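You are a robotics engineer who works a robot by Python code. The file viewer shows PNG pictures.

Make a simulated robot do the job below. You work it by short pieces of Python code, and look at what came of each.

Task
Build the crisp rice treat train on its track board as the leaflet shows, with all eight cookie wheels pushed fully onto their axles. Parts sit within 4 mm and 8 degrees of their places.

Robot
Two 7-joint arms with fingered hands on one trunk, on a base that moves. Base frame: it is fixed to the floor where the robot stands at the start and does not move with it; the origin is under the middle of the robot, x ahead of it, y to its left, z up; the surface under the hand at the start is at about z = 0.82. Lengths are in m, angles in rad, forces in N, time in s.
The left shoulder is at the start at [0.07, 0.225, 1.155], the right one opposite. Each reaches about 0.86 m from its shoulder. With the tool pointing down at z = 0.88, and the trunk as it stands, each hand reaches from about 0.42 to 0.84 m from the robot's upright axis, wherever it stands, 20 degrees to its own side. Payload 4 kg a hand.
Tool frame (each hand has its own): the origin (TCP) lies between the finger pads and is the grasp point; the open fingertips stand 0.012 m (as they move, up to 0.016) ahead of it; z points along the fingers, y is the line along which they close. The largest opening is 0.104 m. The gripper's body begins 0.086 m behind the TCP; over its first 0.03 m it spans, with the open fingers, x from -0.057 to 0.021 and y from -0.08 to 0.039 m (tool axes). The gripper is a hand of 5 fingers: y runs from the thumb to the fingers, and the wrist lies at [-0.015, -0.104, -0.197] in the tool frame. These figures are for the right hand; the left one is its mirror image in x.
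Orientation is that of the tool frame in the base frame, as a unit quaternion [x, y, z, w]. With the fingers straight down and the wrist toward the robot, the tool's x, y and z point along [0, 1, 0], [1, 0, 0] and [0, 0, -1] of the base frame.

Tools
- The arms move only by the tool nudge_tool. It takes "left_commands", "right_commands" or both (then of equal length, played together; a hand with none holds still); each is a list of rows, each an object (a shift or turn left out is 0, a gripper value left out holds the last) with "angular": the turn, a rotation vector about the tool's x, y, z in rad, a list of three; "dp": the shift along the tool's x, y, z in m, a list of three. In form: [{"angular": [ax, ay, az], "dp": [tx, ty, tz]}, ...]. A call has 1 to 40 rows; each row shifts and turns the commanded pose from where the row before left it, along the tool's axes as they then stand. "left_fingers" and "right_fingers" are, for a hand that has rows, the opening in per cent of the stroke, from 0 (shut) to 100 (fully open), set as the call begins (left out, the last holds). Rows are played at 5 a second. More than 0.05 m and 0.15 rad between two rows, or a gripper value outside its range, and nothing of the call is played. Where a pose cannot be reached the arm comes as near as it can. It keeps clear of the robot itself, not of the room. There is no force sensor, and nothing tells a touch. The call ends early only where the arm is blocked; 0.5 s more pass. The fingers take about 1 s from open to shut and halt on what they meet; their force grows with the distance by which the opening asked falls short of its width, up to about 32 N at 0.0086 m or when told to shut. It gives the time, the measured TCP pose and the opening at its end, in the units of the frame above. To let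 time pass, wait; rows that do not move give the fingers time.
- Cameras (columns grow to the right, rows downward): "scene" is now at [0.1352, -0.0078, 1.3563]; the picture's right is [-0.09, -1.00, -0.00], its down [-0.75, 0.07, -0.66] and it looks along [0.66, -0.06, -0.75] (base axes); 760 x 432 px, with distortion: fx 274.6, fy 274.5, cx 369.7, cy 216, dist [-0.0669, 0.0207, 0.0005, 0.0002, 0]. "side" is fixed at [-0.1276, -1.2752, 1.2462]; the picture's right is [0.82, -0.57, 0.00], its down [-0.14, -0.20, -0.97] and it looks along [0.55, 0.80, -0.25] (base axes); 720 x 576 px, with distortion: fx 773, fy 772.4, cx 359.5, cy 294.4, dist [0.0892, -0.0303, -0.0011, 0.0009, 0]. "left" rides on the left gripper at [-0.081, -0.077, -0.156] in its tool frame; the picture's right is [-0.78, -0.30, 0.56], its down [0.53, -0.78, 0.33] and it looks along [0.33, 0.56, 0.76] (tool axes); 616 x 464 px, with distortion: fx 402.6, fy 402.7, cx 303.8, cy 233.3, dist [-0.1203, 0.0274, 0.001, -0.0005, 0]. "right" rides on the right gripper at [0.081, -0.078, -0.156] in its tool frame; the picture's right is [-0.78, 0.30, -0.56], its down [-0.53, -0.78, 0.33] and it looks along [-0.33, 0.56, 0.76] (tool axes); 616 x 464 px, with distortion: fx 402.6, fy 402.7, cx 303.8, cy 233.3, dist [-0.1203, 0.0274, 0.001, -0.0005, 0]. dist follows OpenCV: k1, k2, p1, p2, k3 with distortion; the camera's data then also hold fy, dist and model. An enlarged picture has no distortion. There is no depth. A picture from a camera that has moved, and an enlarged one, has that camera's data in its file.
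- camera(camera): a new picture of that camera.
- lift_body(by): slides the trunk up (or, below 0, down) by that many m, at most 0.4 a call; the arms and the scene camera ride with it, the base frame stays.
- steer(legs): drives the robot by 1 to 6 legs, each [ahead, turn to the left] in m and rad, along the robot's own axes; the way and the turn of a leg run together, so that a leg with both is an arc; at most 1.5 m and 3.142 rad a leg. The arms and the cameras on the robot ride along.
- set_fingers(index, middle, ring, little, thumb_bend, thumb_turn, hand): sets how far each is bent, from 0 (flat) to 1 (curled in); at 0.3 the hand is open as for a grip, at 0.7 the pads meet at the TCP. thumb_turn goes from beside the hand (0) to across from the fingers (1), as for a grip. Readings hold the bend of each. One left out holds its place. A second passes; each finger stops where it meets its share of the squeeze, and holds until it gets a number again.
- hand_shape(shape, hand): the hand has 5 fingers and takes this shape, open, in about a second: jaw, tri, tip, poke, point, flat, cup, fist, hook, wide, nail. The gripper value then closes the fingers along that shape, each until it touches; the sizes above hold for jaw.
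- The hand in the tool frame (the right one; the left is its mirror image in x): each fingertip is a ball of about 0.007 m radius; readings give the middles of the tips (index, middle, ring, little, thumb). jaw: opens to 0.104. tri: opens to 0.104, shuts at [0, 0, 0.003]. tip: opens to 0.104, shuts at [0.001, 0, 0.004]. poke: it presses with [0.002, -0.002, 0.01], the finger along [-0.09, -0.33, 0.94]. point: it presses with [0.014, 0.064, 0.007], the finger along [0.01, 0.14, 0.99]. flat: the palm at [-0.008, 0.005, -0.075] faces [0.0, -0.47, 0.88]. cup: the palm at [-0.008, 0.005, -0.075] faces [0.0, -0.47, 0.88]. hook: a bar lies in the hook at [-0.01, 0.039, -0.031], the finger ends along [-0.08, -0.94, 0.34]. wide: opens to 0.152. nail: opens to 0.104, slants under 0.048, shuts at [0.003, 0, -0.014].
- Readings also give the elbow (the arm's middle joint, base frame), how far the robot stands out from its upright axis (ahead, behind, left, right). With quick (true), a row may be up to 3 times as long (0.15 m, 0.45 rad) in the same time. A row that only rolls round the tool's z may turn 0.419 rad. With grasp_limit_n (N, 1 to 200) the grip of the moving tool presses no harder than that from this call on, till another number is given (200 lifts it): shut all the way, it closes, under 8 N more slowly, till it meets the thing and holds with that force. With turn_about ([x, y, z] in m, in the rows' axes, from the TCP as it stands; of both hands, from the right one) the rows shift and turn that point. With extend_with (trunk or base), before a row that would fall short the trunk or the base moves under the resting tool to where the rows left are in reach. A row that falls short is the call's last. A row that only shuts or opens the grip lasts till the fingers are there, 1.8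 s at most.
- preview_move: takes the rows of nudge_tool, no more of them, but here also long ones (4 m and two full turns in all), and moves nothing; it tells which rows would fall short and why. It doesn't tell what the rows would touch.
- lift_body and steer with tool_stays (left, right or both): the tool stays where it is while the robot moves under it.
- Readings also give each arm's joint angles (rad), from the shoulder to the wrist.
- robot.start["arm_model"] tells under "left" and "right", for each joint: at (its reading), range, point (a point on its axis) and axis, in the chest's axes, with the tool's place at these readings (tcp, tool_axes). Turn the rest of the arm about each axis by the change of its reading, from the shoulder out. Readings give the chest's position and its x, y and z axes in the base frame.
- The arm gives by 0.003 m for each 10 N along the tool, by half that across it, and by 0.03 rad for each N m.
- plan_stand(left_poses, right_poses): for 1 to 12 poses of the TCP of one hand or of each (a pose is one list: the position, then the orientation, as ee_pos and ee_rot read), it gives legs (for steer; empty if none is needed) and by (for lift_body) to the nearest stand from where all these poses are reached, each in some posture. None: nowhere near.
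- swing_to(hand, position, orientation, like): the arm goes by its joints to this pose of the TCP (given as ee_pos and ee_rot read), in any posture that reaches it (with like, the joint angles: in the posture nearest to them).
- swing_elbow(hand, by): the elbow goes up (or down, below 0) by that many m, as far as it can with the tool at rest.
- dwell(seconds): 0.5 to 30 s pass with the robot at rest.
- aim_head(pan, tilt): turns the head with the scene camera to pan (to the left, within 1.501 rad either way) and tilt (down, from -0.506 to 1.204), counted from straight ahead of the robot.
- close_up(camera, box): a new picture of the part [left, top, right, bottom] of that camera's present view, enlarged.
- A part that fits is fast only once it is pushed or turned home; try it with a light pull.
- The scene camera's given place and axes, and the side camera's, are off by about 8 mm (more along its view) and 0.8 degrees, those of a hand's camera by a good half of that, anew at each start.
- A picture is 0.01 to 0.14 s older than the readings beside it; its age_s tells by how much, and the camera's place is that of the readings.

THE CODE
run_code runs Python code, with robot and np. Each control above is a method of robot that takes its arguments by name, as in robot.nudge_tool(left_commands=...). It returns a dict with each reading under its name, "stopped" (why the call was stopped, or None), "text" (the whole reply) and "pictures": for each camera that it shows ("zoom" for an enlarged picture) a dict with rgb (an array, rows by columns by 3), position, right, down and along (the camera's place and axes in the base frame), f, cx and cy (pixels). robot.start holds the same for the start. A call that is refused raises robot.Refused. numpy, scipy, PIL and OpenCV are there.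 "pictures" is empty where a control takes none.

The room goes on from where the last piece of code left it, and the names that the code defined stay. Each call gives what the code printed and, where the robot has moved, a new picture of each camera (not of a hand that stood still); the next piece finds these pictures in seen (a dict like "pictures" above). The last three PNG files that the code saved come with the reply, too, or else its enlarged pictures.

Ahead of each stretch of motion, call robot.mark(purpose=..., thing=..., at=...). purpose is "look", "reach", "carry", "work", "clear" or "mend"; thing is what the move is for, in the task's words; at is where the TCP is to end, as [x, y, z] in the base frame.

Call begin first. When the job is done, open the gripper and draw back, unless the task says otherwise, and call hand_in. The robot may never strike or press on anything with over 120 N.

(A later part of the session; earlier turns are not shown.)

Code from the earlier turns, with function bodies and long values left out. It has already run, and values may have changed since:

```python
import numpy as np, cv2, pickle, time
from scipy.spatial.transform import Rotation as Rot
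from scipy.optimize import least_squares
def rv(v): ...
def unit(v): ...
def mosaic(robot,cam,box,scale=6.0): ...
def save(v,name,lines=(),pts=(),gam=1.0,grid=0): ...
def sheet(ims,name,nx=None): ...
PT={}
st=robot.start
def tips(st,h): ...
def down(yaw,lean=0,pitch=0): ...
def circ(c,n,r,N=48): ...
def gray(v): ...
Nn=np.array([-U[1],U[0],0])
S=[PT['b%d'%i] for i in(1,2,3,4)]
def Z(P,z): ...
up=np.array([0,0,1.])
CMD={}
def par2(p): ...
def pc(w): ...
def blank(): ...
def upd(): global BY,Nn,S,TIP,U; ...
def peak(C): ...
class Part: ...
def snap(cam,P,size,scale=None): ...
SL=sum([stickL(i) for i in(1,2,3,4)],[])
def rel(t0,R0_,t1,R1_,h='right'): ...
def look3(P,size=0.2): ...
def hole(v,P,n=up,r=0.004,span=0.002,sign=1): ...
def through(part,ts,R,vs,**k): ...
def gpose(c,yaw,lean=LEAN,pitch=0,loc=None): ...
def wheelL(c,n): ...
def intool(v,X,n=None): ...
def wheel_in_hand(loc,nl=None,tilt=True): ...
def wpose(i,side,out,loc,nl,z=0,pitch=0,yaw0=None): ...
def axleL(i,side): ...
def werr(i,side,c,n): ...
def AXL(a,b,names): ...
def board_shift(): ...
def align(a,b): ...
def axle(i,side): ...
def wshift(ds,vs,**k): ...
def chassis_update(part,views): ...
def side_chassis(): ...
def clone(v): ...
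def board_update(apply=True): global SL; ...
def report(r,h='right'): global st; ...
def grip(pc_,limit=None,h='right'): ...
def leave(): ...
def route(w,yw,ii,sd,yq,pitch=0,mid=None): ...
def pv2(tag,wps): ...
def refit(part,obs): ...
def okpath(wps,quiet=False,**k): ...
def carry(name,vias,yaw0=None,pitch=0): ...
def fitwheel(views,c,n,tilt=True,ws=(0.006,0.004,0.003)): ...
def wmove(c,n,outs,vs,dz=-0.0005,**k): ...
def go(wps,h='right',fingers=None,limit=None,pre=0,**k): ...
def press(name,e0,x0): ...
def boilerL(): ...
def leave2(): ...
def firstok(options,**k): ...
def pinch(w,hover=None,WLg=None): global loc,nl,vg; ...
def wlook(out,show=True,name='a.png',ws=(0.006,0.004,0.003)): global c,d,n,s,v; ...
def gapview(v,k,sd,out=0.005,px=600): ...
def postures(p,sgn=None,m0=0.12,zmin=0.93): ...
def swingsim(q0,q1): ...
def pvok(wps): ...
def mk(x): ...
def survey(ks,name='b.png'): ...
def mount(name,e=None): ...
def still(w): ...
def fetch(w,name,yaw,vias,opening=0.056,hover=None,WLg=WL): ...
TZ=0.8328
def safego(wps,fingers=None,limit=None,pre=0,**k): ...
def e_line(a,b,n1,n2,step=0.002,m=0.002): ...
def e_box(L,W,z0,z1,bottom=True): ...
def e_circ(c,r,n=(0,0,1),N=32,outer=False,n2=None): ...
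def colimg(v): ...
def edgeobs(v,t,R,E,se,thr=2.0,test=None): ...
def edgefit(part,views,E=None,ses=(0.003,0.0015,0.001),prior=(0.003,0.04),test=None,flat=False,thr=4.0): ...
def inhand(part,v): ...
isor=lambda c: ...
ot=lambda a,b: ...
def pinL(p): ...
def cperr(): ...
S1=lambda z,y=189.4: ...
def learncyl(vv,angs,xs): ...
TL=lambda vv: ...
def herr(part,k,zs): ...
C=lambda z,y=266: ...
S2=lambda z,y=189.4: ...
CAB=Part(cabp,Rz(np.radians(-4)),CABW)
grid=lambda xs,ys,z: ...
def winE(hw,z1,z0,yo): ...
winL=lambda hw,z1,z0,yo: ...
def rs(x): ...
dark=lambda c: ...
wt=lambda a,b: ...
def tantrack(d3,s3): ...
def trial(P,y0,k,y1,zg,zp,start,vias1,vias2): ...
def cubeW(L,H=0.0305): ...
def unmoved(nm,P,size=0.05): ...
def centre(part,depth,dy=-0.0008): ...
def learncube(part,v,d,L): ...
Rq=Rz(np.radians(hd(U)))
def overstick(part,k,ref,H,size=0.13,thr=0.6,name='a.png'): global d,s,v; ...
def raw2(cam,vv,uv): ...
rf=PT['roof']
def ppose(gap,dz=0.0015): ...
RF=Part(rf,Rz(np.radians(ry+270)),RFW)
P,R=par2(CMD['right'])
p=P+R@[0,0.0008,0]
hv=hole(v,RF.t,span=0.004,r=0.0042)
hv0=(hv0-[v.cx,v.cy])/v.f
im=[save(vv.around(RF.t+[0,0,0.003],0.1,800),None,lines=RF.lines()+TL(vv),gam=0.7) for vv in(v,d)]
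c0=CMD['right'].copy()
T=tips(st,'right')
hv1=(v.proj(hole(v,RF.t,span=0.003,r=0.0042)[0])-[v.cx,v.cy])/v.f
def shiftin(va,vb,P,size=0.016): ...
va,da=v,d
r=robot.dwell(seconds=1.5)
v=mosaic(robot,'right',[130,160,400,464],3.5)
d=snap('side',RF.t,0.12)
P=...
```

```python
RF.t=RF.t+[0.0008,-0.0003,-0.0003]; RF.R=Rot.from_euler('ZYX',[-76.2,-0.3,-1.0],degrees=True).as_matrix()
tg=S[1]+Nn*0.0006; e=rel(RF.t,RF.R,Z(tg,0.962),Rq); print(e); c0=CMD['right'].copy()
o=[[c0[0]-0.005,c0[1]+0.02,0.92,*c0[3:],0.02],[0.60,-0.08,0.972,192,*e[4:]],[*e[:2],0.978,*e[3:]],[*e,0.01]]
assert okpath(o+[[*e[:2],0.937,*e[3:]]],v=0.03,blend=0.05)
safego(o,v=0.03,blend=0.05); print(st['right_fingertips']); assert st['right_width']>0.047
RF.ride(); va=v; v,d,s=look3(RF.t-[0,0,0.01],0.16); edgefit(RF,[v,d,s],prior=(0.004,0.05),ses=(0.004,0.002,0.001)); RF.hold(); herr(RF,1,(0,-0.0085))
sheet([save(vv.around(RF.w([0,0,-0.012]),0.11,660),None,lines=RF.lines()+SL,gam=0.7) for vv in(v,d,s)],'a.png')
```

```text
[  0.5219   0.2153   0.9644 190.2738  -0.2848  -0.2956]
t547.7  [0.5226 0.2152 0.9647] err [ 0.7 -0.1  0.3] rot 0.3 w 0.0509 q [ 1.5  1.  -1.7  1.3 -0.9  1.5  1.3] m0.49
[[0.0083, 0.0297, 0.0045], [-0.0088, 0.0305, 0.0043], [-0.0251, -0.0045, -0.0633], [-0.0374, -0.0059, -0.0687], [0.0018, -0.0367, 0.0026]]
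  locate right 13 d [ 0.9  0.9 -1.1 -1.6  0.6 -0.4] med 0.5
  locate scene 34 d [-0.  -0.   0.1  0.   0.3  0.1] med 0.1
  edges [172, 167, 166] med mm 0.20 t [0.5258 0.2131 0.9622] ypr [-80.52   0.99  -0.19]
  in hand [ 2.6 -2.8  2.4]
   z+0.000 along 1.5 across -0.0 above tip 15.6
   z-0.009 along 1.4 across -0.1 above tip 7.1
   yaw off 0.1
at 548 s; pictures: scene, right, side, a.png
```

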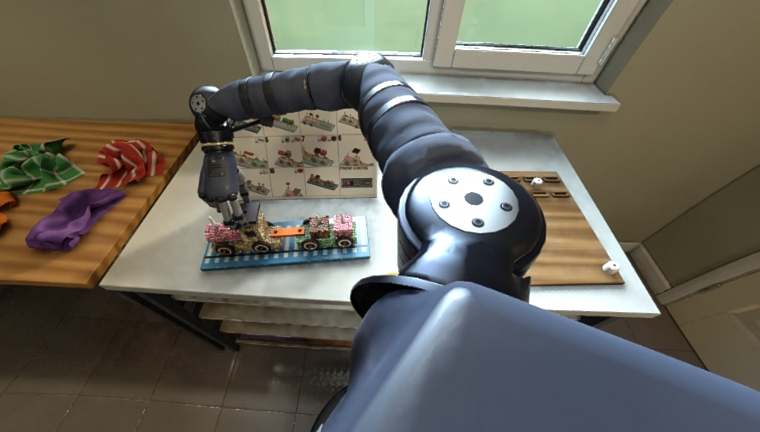

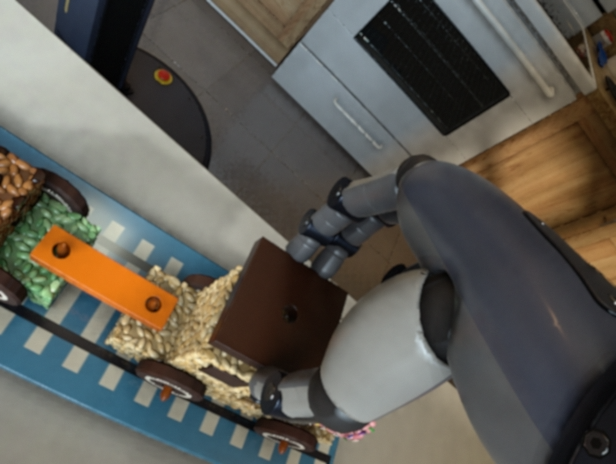

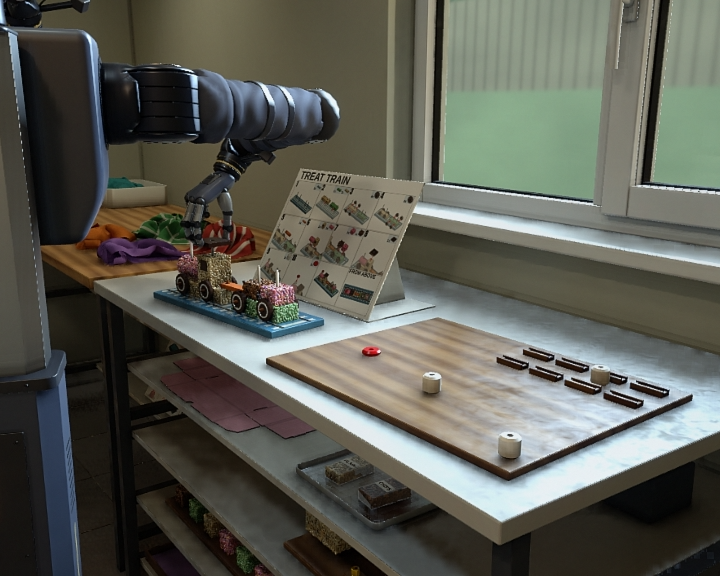

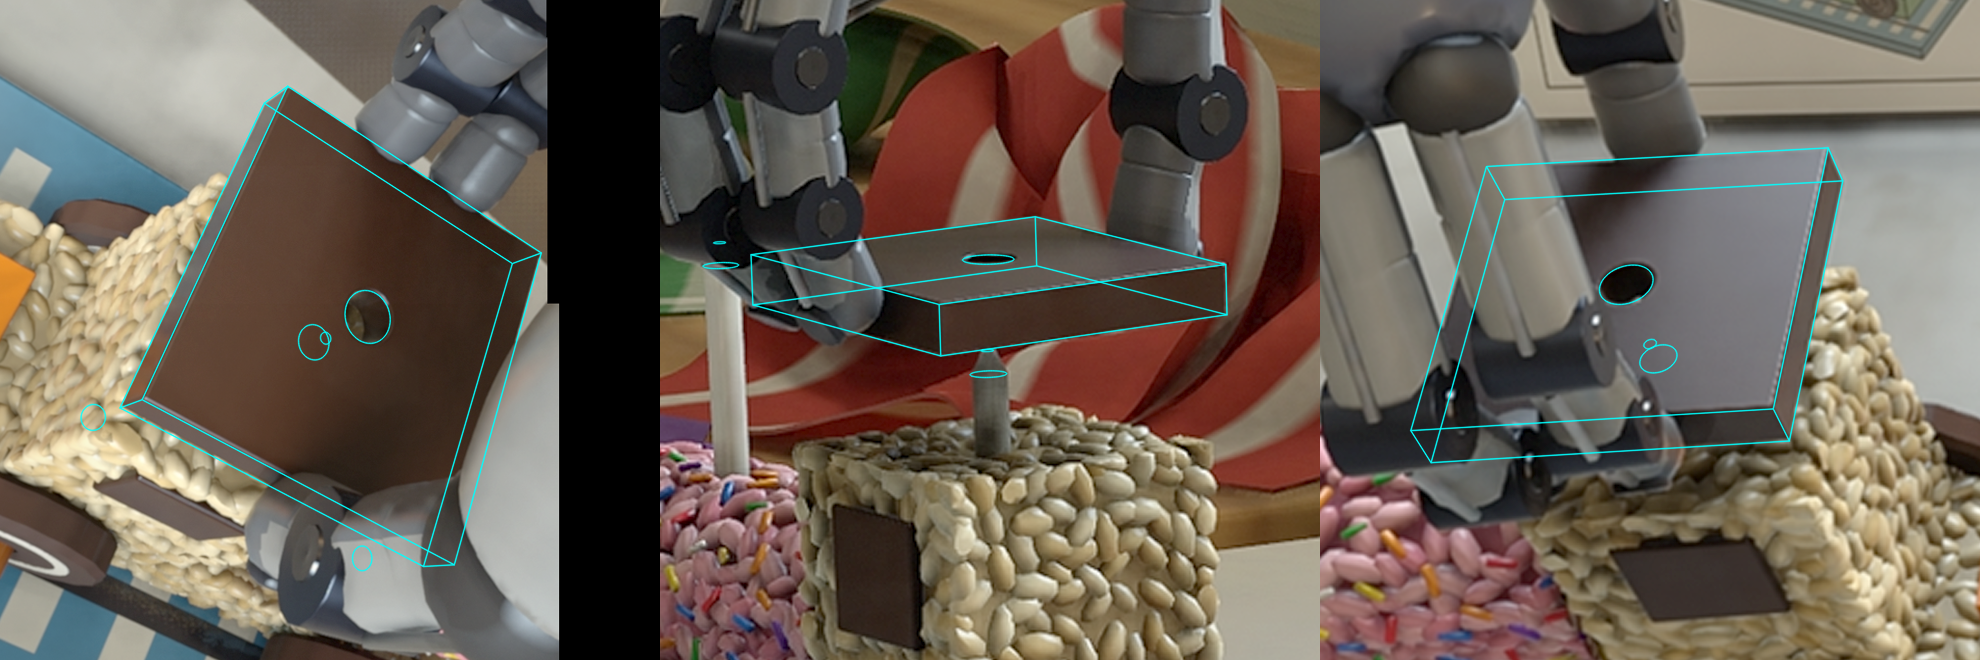

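```python
import inspect
tg=S[1]+Nn*0.0006
wp=[[*rel(RF.t,RF.R,t,Rq),vv] for t,vv in zip([Z(tg,0.958),Z(tg,0.9378)],[0.003,0.004])]
assert okpath(wp,blend=0.001,ease=False)
robot.mark(purpose='carry',thing='roof',at=[float(x) for x in wp[-1][:3]])
r=through(RF,[Z(tg,0.958),Z(tg,0.9378)],Rq,[0.003,0.004])
v,d,s=look3(RF.t-[0,0,0.01],0.2)
edgefit(RF,[v,d,s]); herr(RF,1,(0,-0.0085)); print(RF.t, RF.R[:,2])
sheet([save(vv.around(RF.w([0,0,-0.012]),0.13,660),None,lines=RF.lines()+SL,gam=0.7) for vv in(v,d,s)],'a.png')
```

```text
t549.4  [0.5214 0.2161 0.9416] err [-0.8 -0.9  1.7] rot 0.5 w 0.051 q [ 1.4  0.9 -1.7  1.3 -1.   1.5  1.3] m0.51
  locate right 12 d [-0.  -0.3 -0.3 -0.9  0.2  1. ] med 0.3
  locate scene 36 d [-0.1 -0.1  0.2 -0.2  0.2  0.2] med 0.18
  edges [164, 157, 157] med mm 0.22 t [0.5255 0.2146 0.9395] ypr [-80.55   0.08   0.02]
   z+0.000 along -0.0 across -0.1 above tip -7.1
   z-0.009 along -0.0 across -0.1 above tip -15.6
   yaw off 0.0
[0.5255 0.2146 0.9395] [-0.0002 -0.0014  1.    ]
at 549 s; pictures: scene, right, side, a.png
```

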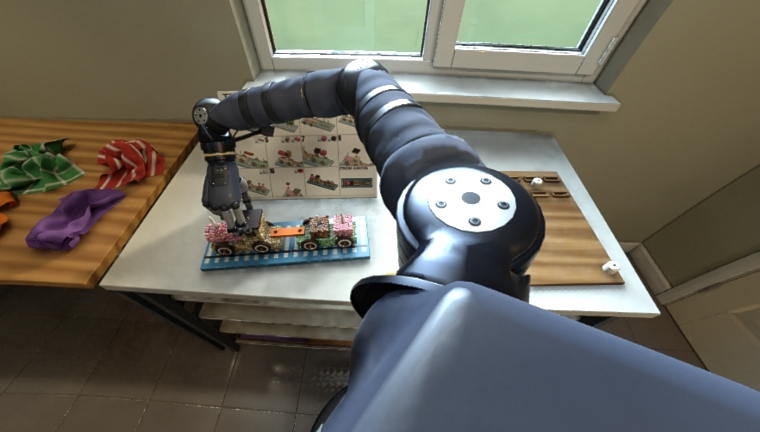

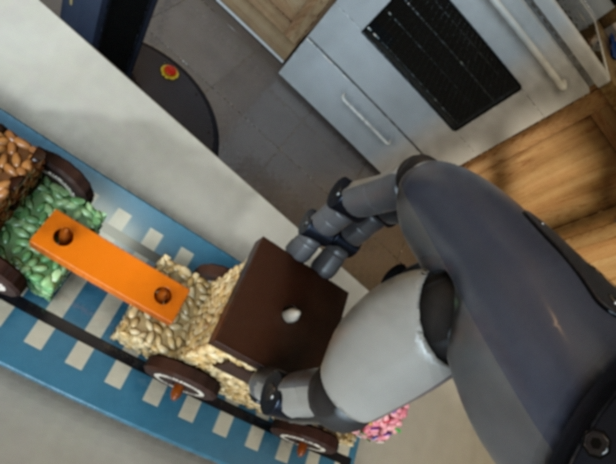

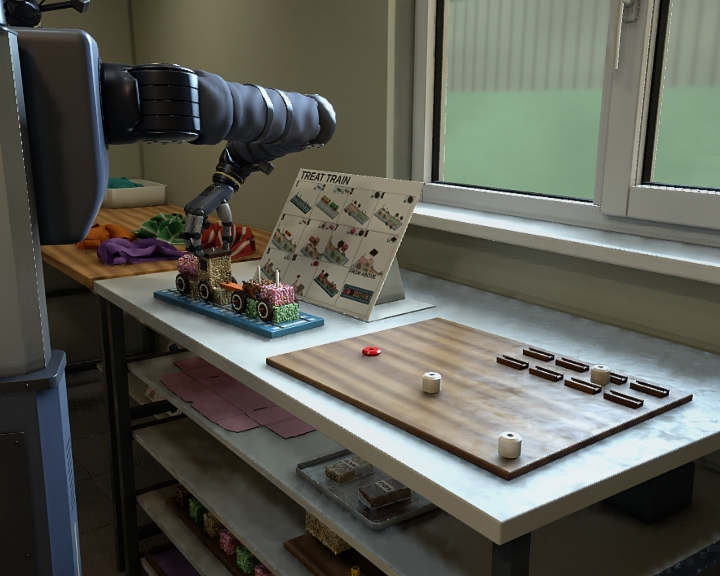

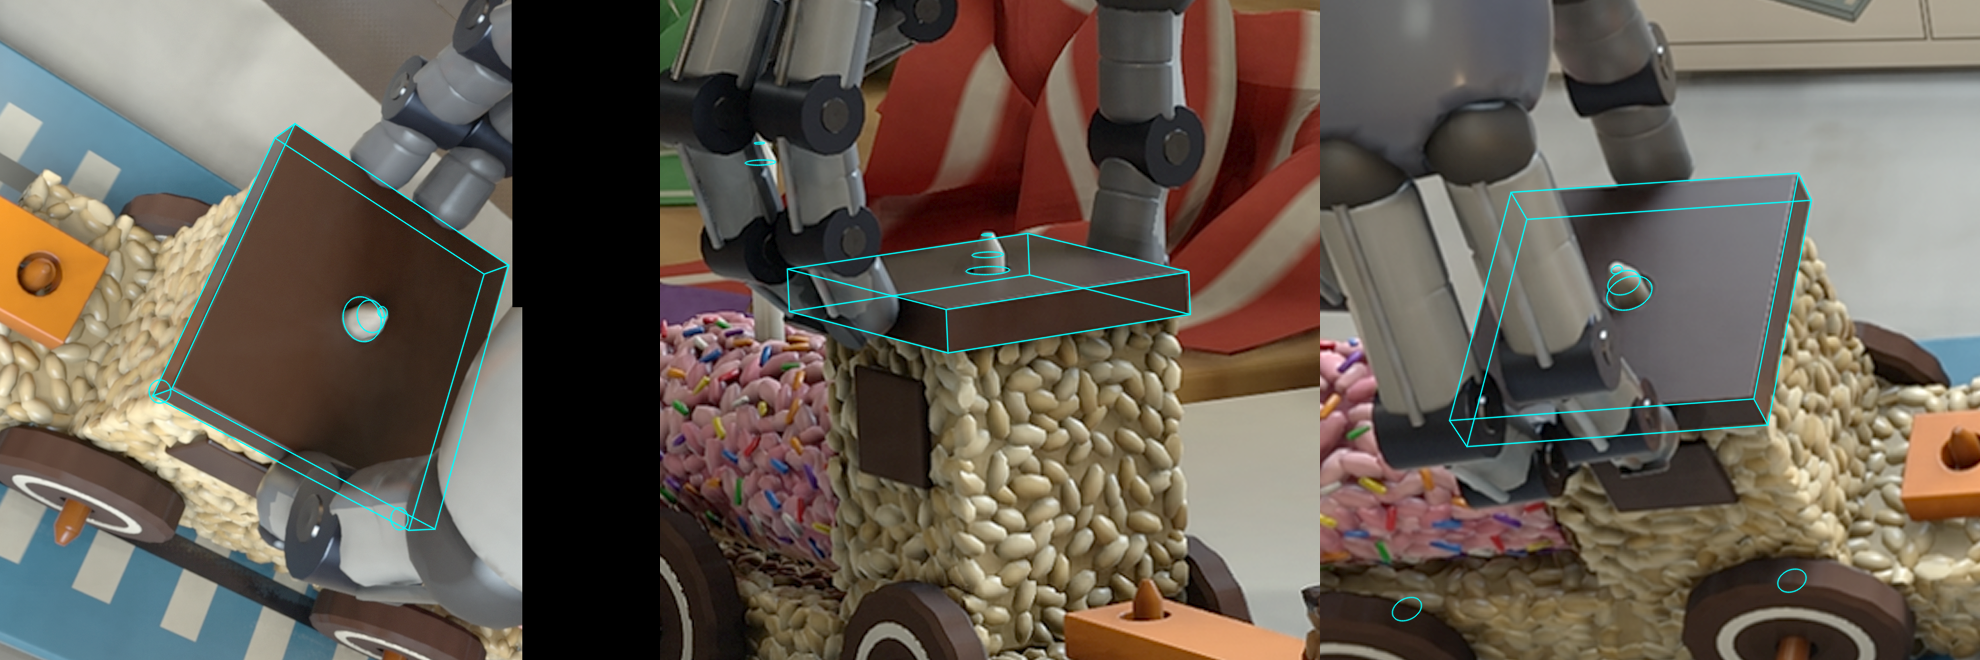

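```python
c=CMD['right'].copy()
start=[[c[0],c[1],0.99,c[3],0,0]]
for nm in ['mA','mB','mC']:
    P=PT[nm]; print(nm,np.round(P,4))
    for y0 in [180,195,215,240,266,290,320]:
        v1={'d':[[0.56,0.0,0.995,(190+y0)/2-5,0,0]]}
        v2={'d':[[0.58,-0.2,0.995,(y0+189)/2,0,0]]}
        trial(P,y0,3,189.4,0.853,0.919,start,v1,v2)
```

```text
mA [ 0.5669 -0.4539  0.8586]
180 189.4 ['d/d OK']
195 189.4 ['d/d OK']
215 189.4 ['d/d OK']
240 189.4 ['d/d OK']
266 189.4 ['d/d OK']
290 189.4 ['d/d OK']
320 189.4 ['d x2 joint 4 at i']
mB [ 0.7972 -0.5676  0.8587]
180 189.4 ['d x2 joint 6 at i']
195 189.4 ['d x2 joint 3 at i']
215 189.4 ['d x2 joint 3 at i']
240 189.4 ['d x3 joint 3 at i']
266 189.4 ['d/d OK']
290 189.4 ['d/d OK']
320 189.4 ['d x2 joint 6 at i']
mC [ 0.5102 -0.667   0.8585]
180 189.4 ['d/d OK']
195 189.4 ['d/d OK']
215 189.4 ['d/d OK']
240 189.4 ['d/d OK']
266 189.4 ['d x3 joint 2, 3 a']
290 189.4 ['d x2 joint 2, 3 a']
320 189.4 ['d x2 joint 4 at i']
at 549 s; pictures: scene, side
```

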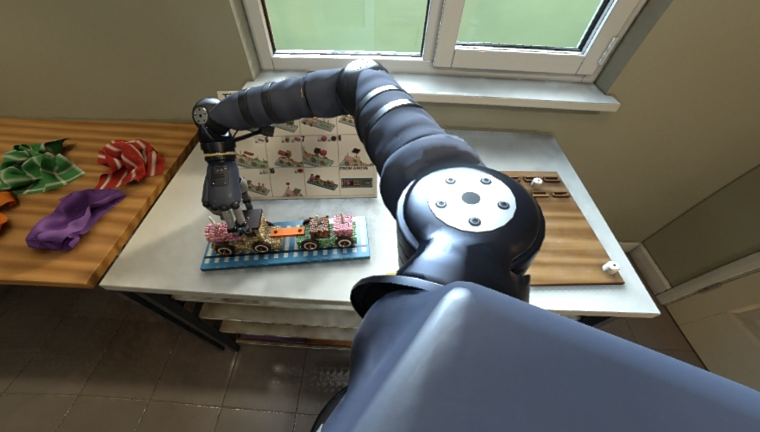

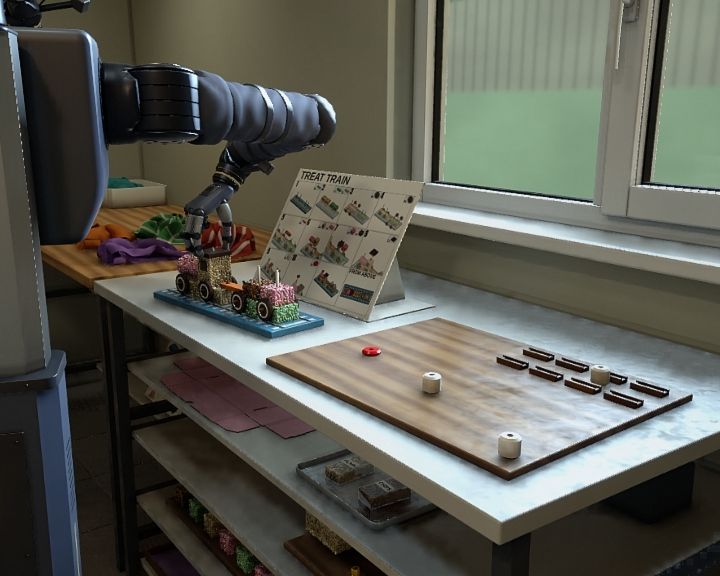

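```python
P=PT['mA']; c=CMD['right'].copy()
trial(P,189.4,0,189.4,0.853,0.934,[[c[0],c[1],0.99,c[3],0,0]],{'d':[[0.55,0.0,0.99,189.4,0,0]]},{'d':[[0.55,-0.1,0.995,189.4,0,0]]})
robot.mark(purpose='clear',thing='roof',at=[float(c[0]),float(c[1]),0.985])
grip(pc(0.070))
v,d,s=look3(RF.t-[0,0,0.01],0.2)
edgefit(RF,[v,d,s]); herr(RF,1,(0,-0.0085)); print(RF.t, RF.R[:,2])
sheet([save(vv.around(RF.w([0,0,-0.012]),0.13,660),None,lines=RF.lines()+SL,gam=0.7) for vv in(v,d,s)],'a.png')
```

```text
189.4 189.4 ['d/d OK']
t550.9  [0.5224 0.2167 0.9406] err [ 0.2 -0.3  0.7] rot 0.5 w 0.0707 q [ 1.4  0.9 -1.7  1.3 -1.   1.5  1.3] m0.51
  locate right 12 d [-0.1 -1.1  0.5  0.4  0.1 -0.8] med 0.43
  locate scene 36 d [-0.  -0.1  0.2 -0.2  0.1  0.2] med 0.17
  edges [179, 161, 181] med mm 0.19 t [0.5252 0.2148 0.9395] ypr [-80.52   0.2   -0.14]
   z+0.000 along -0.3 across -0.3 above tip -7.1
   z-0.009 along -0.3 across -0.4 above tip -15.6
   yaw off 0.1
[0.5252 0.2148 0.9395] [ 0.003 -0.003  1.   ]
at 551 s; pictures: scene, right, side, a.png
```

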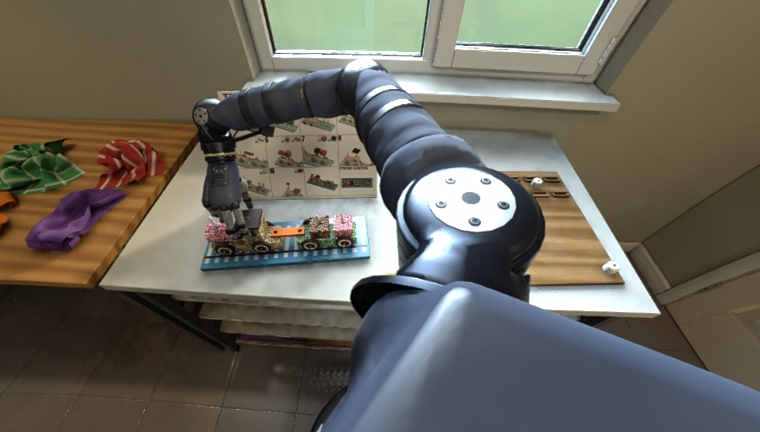

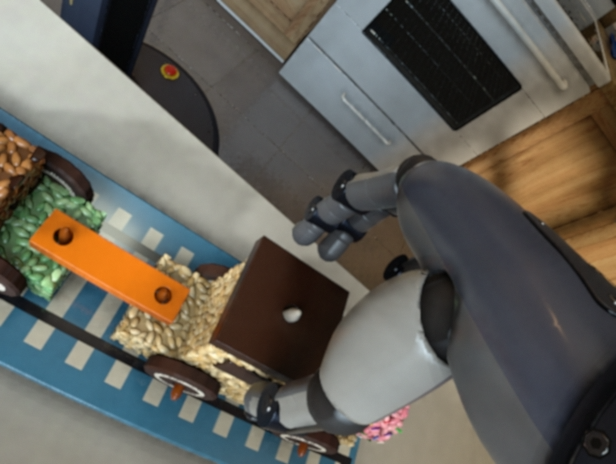

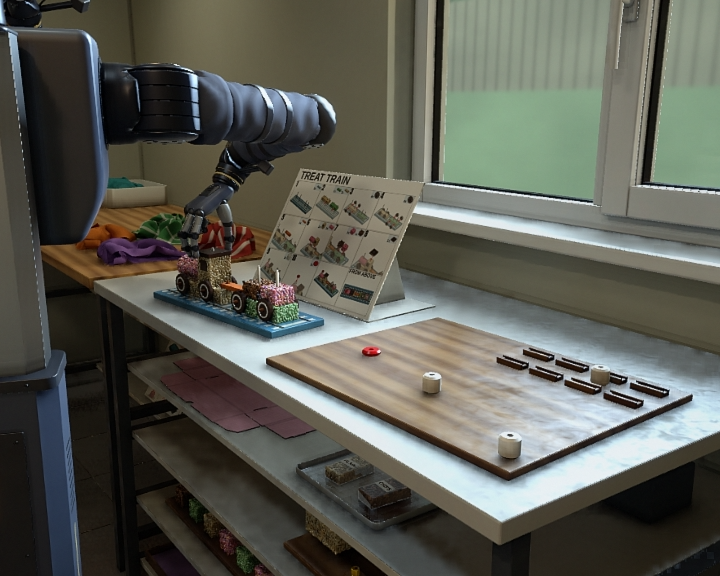

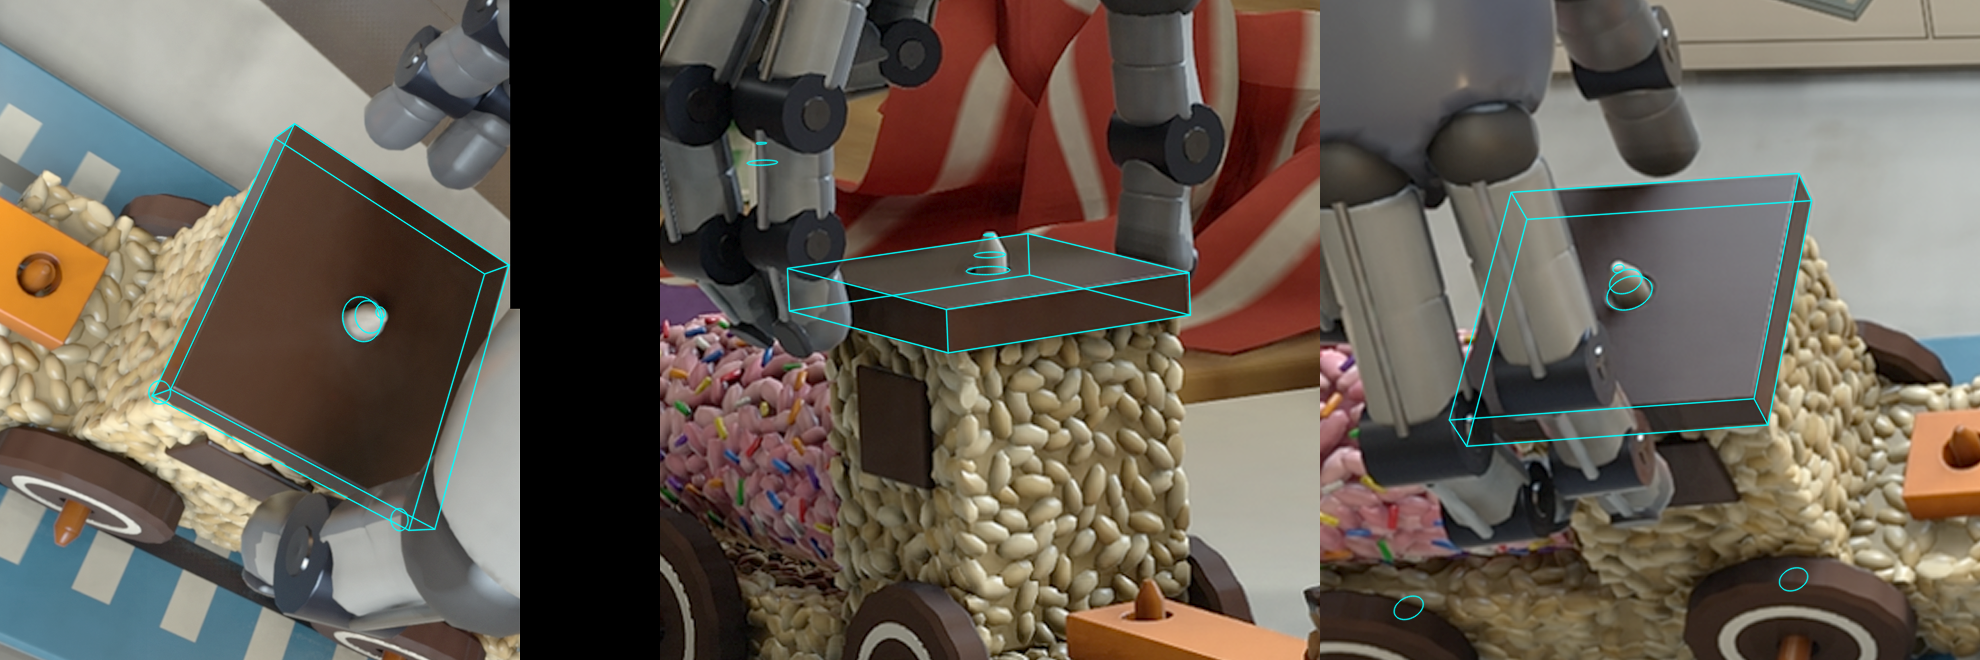

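```python
import copy
t0=CAB.t.copy(); R0c=CAB.R.copy()
try:
    CAB.track([v,s,d],thr=0.6,searches=(0.003,0.002,0.001),prior=(0.003,0.03)); print('cab',t0,CAB.t)
except Exception as e: print(e)
P=PT['mA']; c=CMD['right'].copy()
safego([[c[0],c[1],0.985,c[3],0,0,0.012]],ease=False)
robot.mark(purpose='reach',thing='marshmallow',at=[float(P[0]),float(P[1]),0.853])
safego([[0.55,0.0,0.99,189.4,0,0],[P[0],P[1]+0.03,0.93,189.4,0,0],[P[0],P[1],0.882,189.4,0,0]],fingers=pc(0.052))
v=mosaic(robot,'right',[130,160,400,464],3.5)
h_,sc=hole(v,P,span=0.005); print(h_,sc,intool(v,h_))
d=snap('side',P,0.14)
sheet([save(vv.around(P-[0,0,0.005],0.12,660),None,lines=[circ(h_,up,0.004),circ(h_,up,0.0135)],gam=0.8) for vv in(v,d)],'a.png')
```

```text
track 19 med err mm 0.09 t [0.5282 0.215  0.9282] ypr [99.91 -0.48  1.1 ]
cab [0.5275 0.2141 0.9287] [0.5282 0.215  0.9282]
t552.1  [0.5216 0.2146 0.9869] err [-0.6 -2.4  1.9] rot 0.5 w 0.0708 q [ 1.5  1.  -1.6  1.4 -0.9  1.6  1.4] m0.45
t556.4  [ 0.5688 -0.4556  0.8809] err [ 1.9 -1.7 -1.1] rot 0.3 w 0.0517 q [ 1.2  2.4 -2.2  1.6 -1.2  1.4  0. ] m0.20
[ 0.5668 -0.4551  0.8586] 42.660492 [-0.0018  0.0013  0.0214]
at 556 s; pictures: scene, right, side, a.png
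```

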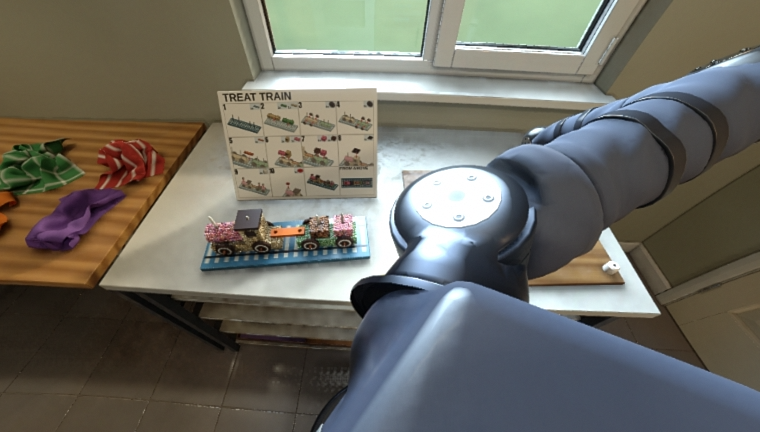

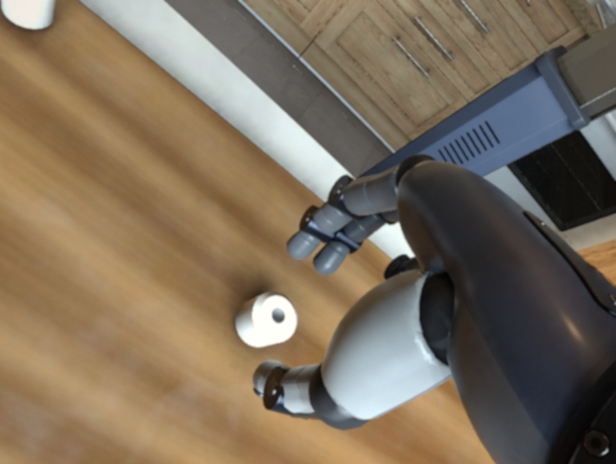

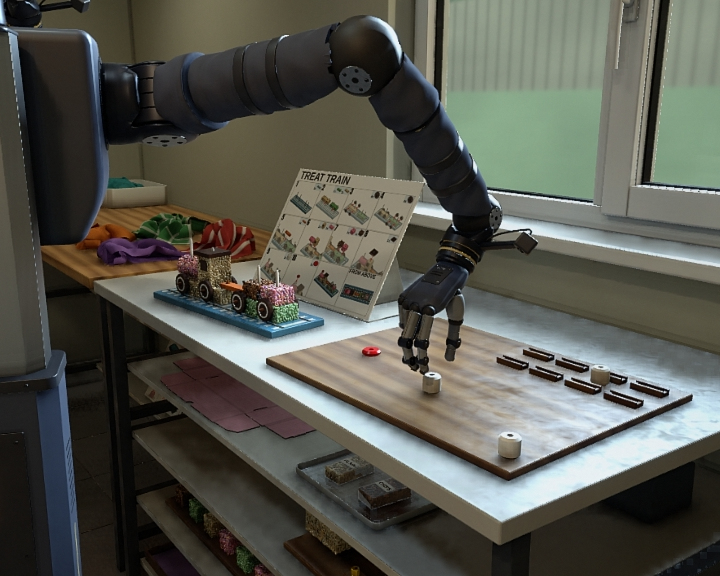

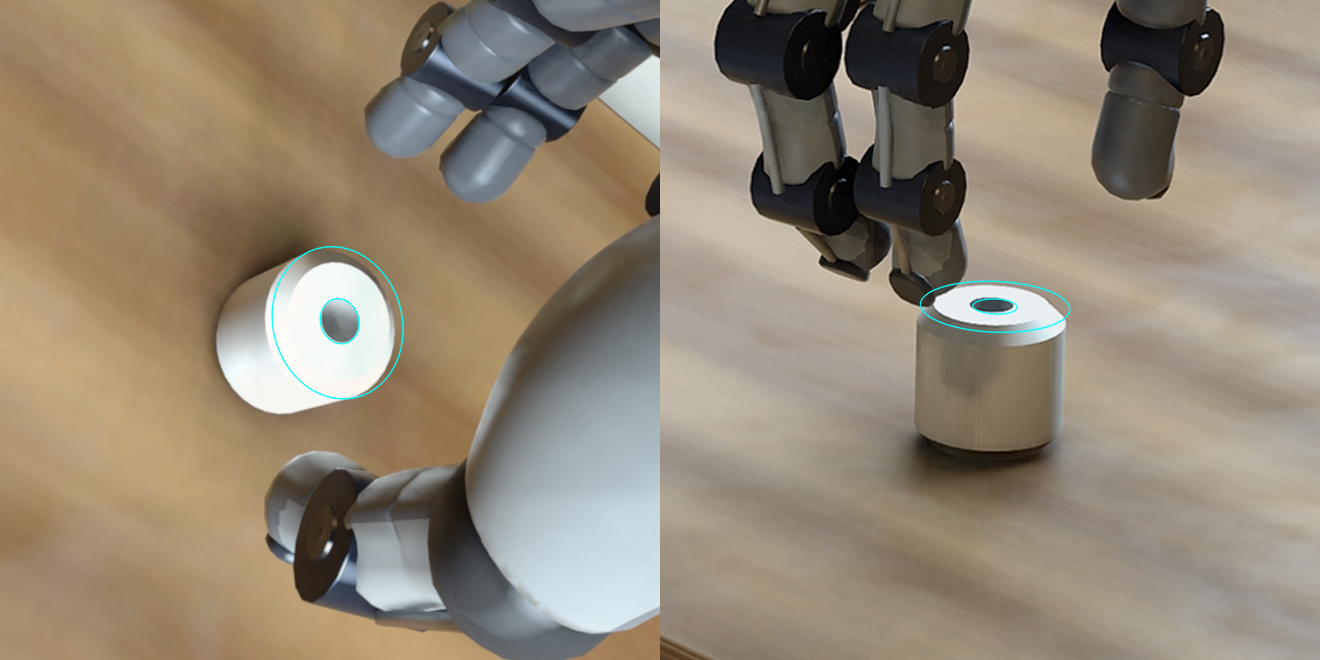

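```python
x=intool(v,h_); Pc,Rc=par2(CMD['right'])
tgt=Pc+Rc@np.array([x[0],x[1]+0.001,x[2]+0.0075]); print(tgt)
safego([[tgt[0],tgt[1],tgt[2],189.4,0,0,0.012]])
r=grip(0,8)
print(np.round(r['right_fingertips'],4))
v=mosaic(robot,'right',[130,160,400,464],3.5)
h_,sc=hole(v,P,span=0.005); print(h_,sc,intool(v,h_))
d=snap('side',P,0.14)
d2=snap('side',Z(S[1],0.90),0.16); s2=snap('scene',Z(S[1],0.90),0.2)
sheet([save(vv.around(P-[0,0,0.005],0.10,500),None,lines=[circ(h_,up,0.004),circ(h_,up,0.0135)],gam=0.8) for vv in(v,d)]+[save(vv.around(Z(S[1],0.90),0.13,500),None,gam=0.7) for vv in (d2,s2)],'a.png')
```

```text
[ 0.5643 -0.4525  0.8531]
t557.4  [ 0.5653 -0.4544  0.8533] err [ 1.  -1.9  0.2] rot 0.3 w 0.0517 q [ 1.3  2.3 -2.3  1.5 -1.2  1.4  0. ] m0.24
t559.1  [ 0.5653 -0.4543  0.8537] err [ 1.  -1.8  0.6] rot 0.3 w 0.0182 q [ 1.3  2.3 -2.3  1.5 -1.2  1.4  0. ] m0.24
[[ 0.0086  0.0143  0.0051]
 [-0.008   0.0162  0.0041]
 [-0.0244 -0.0065 -0.0563]
 [-0.0362 -0.0081 -0.0633]
 [-0.0002 -0.0198  0.0036]]
[ 0.5689 -0.4563  0.8586] 41.89408 [ 0.0008 -0.0026 -0.0079]
at 559 s; pictures: scene, right, side, a.png
```

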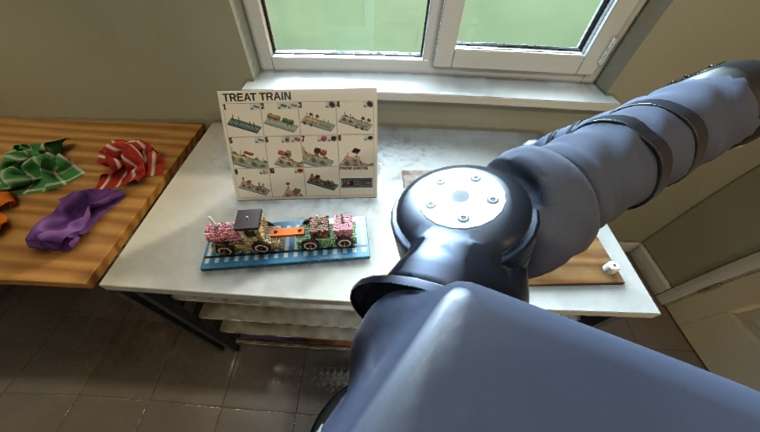

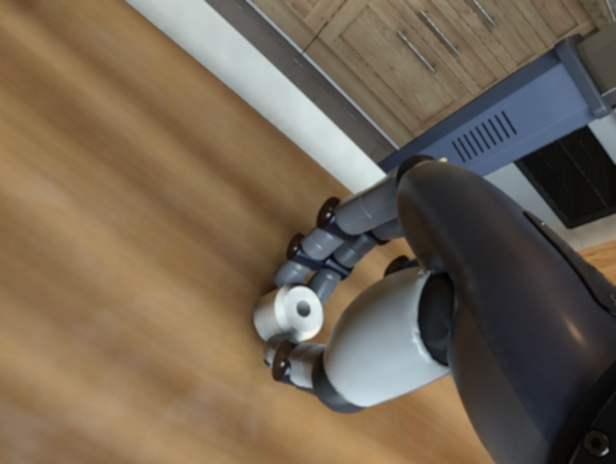

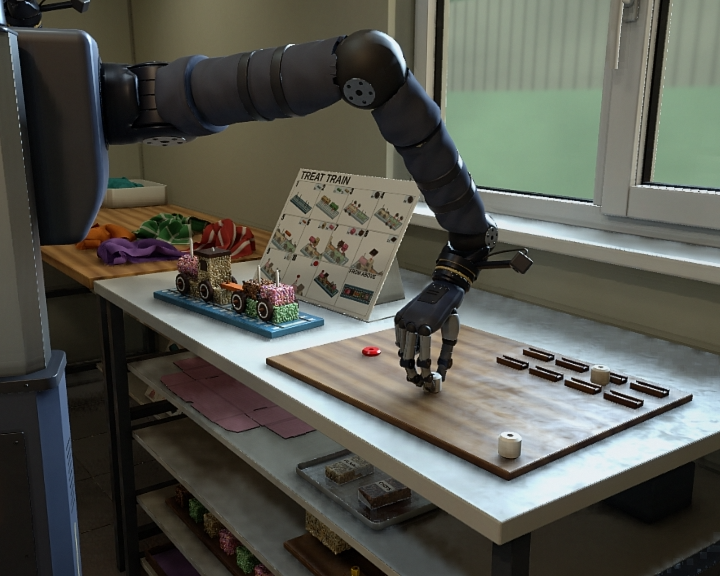

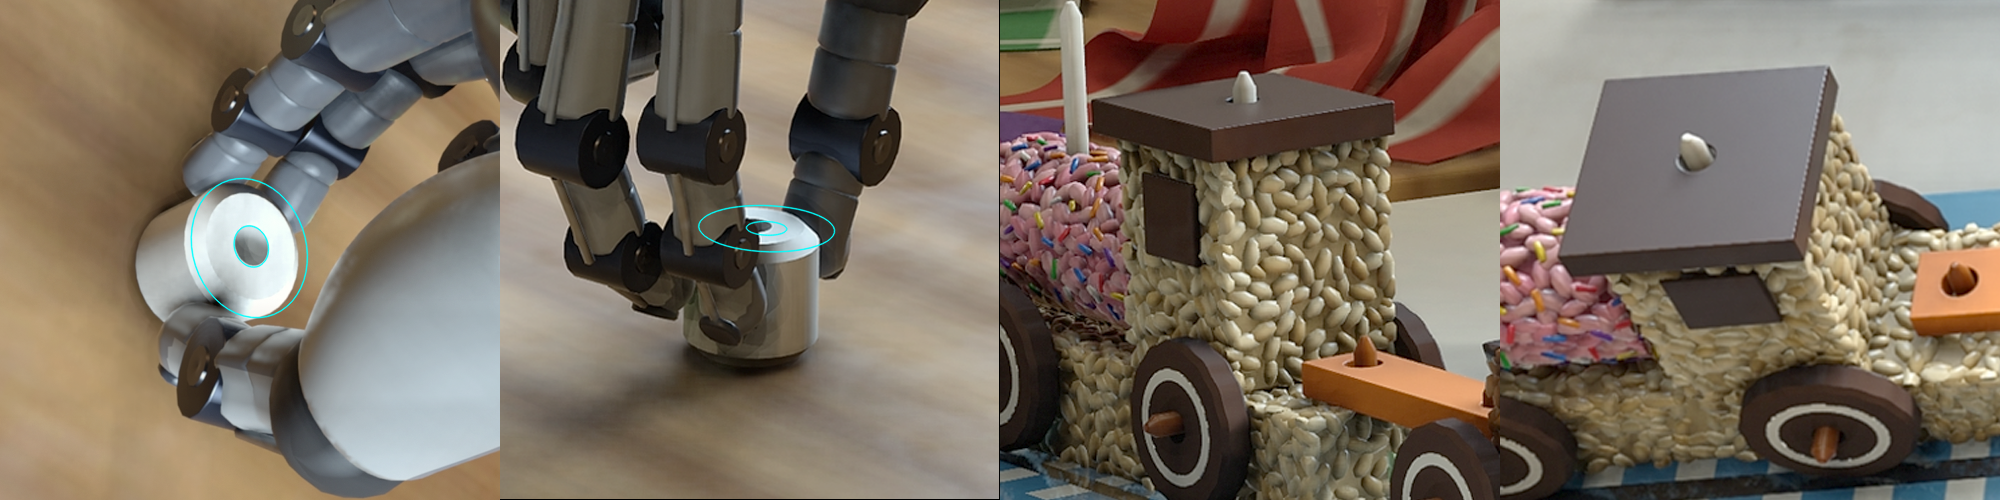

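```python
src='''
def e_cyl(v,t,R,spec):
    """spec: dict(r,h,c,rh): chamfered cylinder, origin at the top centre"""
    r,h,c,rh,cr=spec['r'],spec['h'],spec['c'],spec['rh'],spec.get('cr',spec['c']); Zz=np.array([0,0,1.])
    E=e_circ([0,0,0],rh,N=32)
    for d_ in np.linspace(0,2*np.pi,48,endpoint=False):
        d=np.array([np.cos(d_),np.sin(d_),0]); tg=np.cross(Zz,d); nu=unit(d*c+Zz*cr); nl=unit(d*c-Zz*cr)
        E+=[(d*(r-cr),tg,Zz,nu),(d*r-Zz*c,tg,nu,d),(d*r-Zz*(h-c),tg,d,nl)]
        if spec.get('bot'): E+=[(d*(r-cr)-Zz*h,tg,nl,nl)]
    q=R.T@(v.pose()[0]-t); D=np.hypot(q[0],q[1]); a0=np.arctan2(q[1],q[0]); da=np.arccos(r/D); tow=np.array([np.cos(a0),np.sin(a0),0])
    if h-2*c>0.006:
        for s_ in(-1,1):
            d=np.array([np.cos(a0+s_*da),np.sin(a0+s_*da),0]); E+=e_line(d*r-Zz*c,d*r-Zz*(h-c),tow,tow,step=0.001,m=0.001)
    return E
def cylwire(spec):
    r,h,c,rh,cr=spec['r'],spec['h'],spec['c'],spec['rh'],spec.get('cr',spec['c']); O=lambda z:np.array([0,0,z])
    return [circ(O(0),up,rh),circ(O(0),up,r-cr),circ(O(-c),up,r),circ(O(c-h),up,r)]
def cylfit(part,views,ses=(0.002,0.0012,0.0007),prior=(0.003,0.06),thr=4.0,flat=False):
    pr=np.array([prior[0]]*3+[prior[1]]*2+[1e-4],float); t0,R0_=part.t.copy(),part.R.copy(); x=np.zeros(6)
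    if flat: pr[2:5]=1e-5
    un=lambda x:(t0+x[:3],rv(x[3:])@R0_)
    for se in ses:
        ob=[(v,[np.array(z) for z in zip(*o)]) for v in views for o in [edgeobs(v,*un(x),e_cyl(v,*un(x),part.spec),se,thr)] if len(o)>5]
        def res(x):
            t,R=un(x); return np.concatenate([((v.proj(t+P@R.T)-q)*n).sum(1)/k/0.0002 for v,(P,q,n,k) in ob]+[x/pr*3])
        o=least_squares(res,x,x_scale=[1e-3]*3+[.02]*3,loss='cauchy'); x=o.x
    part.t,part.R=un(x); m=np.median(np.abs(o.fun))*0.2; print('  cyl',[len(z[0]) for _,z in ob],'med mm %.2f'%m,'t',part.t,'axis deg',np.round(np.degrees(part.R[:2,2]),1)); return m
'''
open('/workdir/runs/start0/lib10.py','w').write(src); exec(src)
MS=dict(r=0.0135,h=0.026,c=0.003,rh=0.004)
for r_ in (0.013,0.0135,0.014):
  for c_ in (0.0025,0.003):
    sp=dict(MS,r=r_,c=c_); M1=Part(h_,np.eye(3),cylwire(sp)); M1.spec=sp; print(r_,c_,end=''); cylfit(M1,[v])
M1=Part(h_,np.eye(3),cylwire(MS)); M1.spec=MS; cylfit(M1,[v]); l1=M1.lines()
M1b=Part(h_,np.eye(3),cylwire(MS)); M1b.spec=MS; cylfit(M1b,[d])
sheet([save(v.around(P-[0,0,0.012],0.06,800),None,lines=l1,gam=1.0),save(d.around(P-[0,0,0.012],0.06,800),None,lines=M1b.lines(),gam=0.8)],'a.png')
```

```text
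0.013 0.0025  cyl [170] med mm 0.14 t [ 0.5687 -0.4564  0.8586] axis deg [-1.1  0.3]
0.013 0.003  cyl [168] med mm 0.10 t [ 0.5708 -0.4579  0.8622] axis deg [-0.3 -0.8]
0.0135 0.0025  cyl [173] med mm 0.14 t [ 0.5667 -0.4547  0.8549] axis deg [-1.5  0.4]
0.0135 0.003  cyl [168] med mm 0.07 t [ 0.5679 -0.4557  0.8571] axis deg [-1.3 -0.4]
0.014 0.0025  cyl [156] med mm 0.12 t [ 0.5645 -0.453   0.8505] axis deg [-1.  -0.1]
0.014 0.003  cyl [166] med mm 0.07 t [ 0.565  -0.4535  0.852 ] axis deg [-2.3  0.1]
  cyl [168] med mm 0.07 t [ 0.5679 -0.4557  0.8571] axis deg [-1.3 -0.4]
  cyl [92] med mm 0.28 t [ 0.5695 -0.4506  0.857 ] axis deg [-7.4  3.2]
at 559 s; pictures: a.png
```

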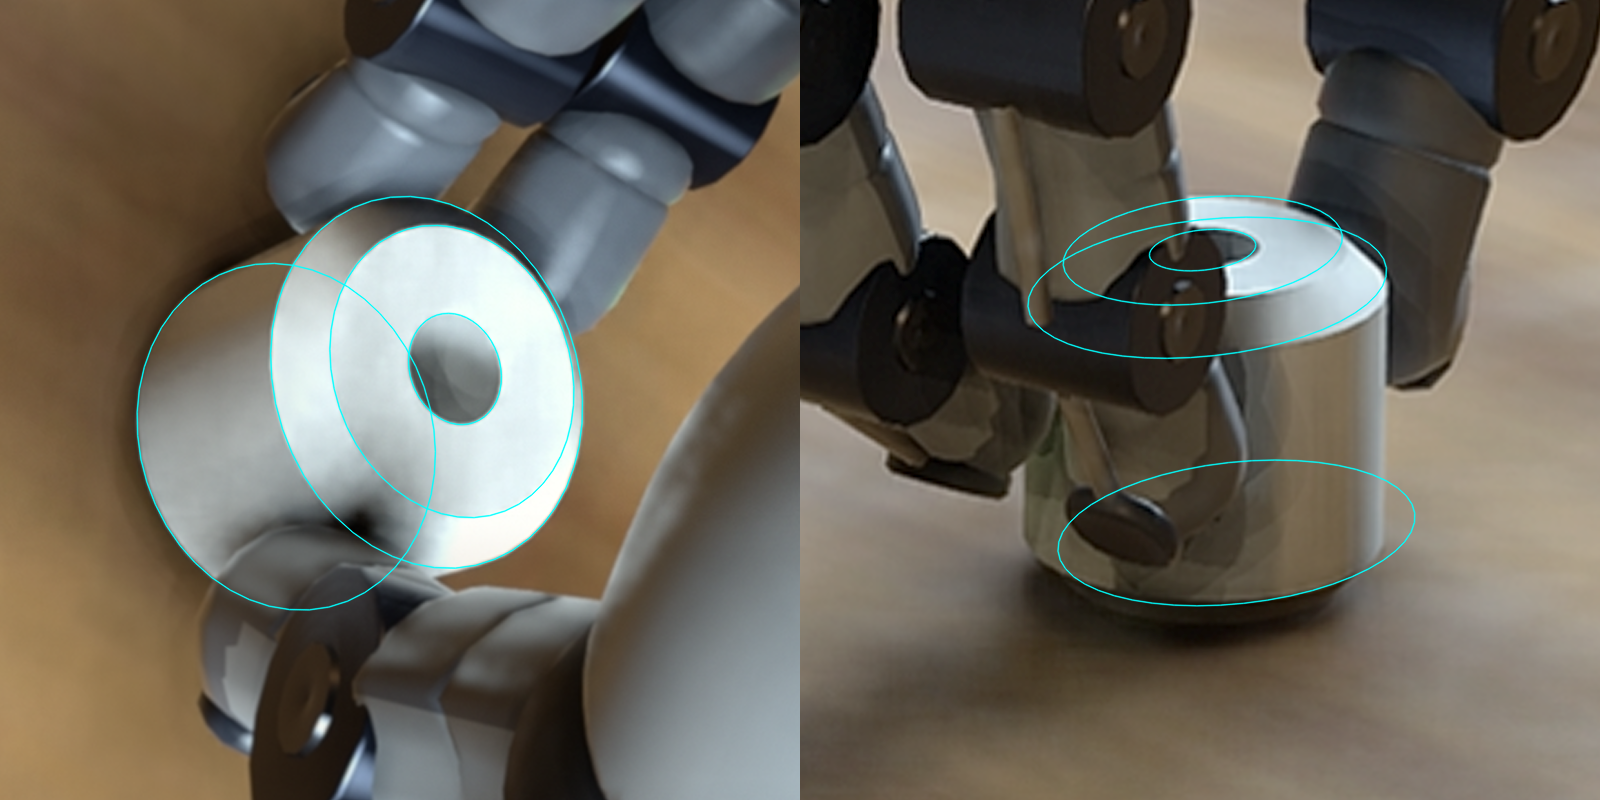

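```python
def newM(v,P,spec):
    h_,sc=hole(v,P,span=0.005); M=Part(h_,np.eye(3),cylwire(spec)); M.spec=spec; cylfit(M,[v],prior=(0.001,0.06))
    M.tl,M.Rl=intool(v,M.t,M.R); print('  in hand',np.round(M.tl*1e3,1),'axis',np.round(np.degrees(M.Rl[:2,2]),1)); return M
def hoverpose(M,k,yaw,gap=0.008):
    top=Z(S[k],TIP[k]+gap+M.spec['h']); return [*(top-down(yaw,0,0)@M.tl),yaw,0,0]
def overM(M,k,name='a.png',size=0.09):
    global v,d,s
    M.ride(); v,d,s=look3(M.t-[0,0,0.02],0.16); 
    x,n=M.tl,M.Rl
    cylfit(M,[v],ses=(0.004,0.002,0.001,0.0007),prior=(0.002,0.05)); print('  hand cam only; in hand',np.round(intool(v,M.t)*1e3,1)); herr(M,k,(0,-M.spec['h']))
    sheet([save(vv.around(M.w([0,0,-M.spec['h']*0.8]),size,660),None,lines=M.lines()+SL,gam=0.8) for vv in(v,d,s)],name)
M1=newM(v,P,MS)
hp=hoverpose(M1,0,189.4); c=CMD['right'].copy(); print(hp)
wps=[[c[0],c[1],0.885,189.4,0,0,0.012],[0.56,-0.36,0.97,189.4,0,0],[0.54,0.0,0.995,189.4,0,0],[hp[0]+0.003,hp[1]-0.03,0.992,189.4,0,0],[*hp,0.012]]
assert pvok(wps+[[hp[0],hp[1],0.93,189.4,0,0]])[0]==99
robot.mark(purpose='carry',thing='marshmallow',at=[float(hp[0]),float(hp[1]),0.933])
safego(wps)
overM(M1,0)
```

```text
cyl [168] med mm 0.07 t [ 0.5679 -0.4558  0.8572] axis deg [-1.3 -0.4]
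  in hand [ 0.  -1.7 -6.5] axis [0.2 1.4]
[np.float64(0.5105650590548098), np.float64(0.29532450596475535), np.float64(0.9818315533058388), 189.4, 0, 0]
t564.7  [0.5096 0.2934 0.9814] err [-1.  -1.9 -0.4] rot 0.2 w 0.0176 q [ 1.3  0.7 -1.3  1.  -1.2  1.7  1.4] m0.27
  locate right 7 d [ 0.   0.2 -0.8  0.2 -0.3 -2.3] med 0.56
  locate scene 24 d [-0.1 -0.1  0.1 -0.   0.1 -0. ] med 0.09
  cyl [161] med mm 0.08 t [0.5118 0.2932 0.9882] axis deg [-0.9 -0.8]
  hand cam only; in hand [ 0.  -1.4 -6. ]
   z+0.000 along 2.3 across -0.9 above tip 33.8
   z-0.026 along 2.0 across -0.4 above tip 7.8
   yaw off -9.6
at 565 s; pictures: scene, right, side, a.png
```

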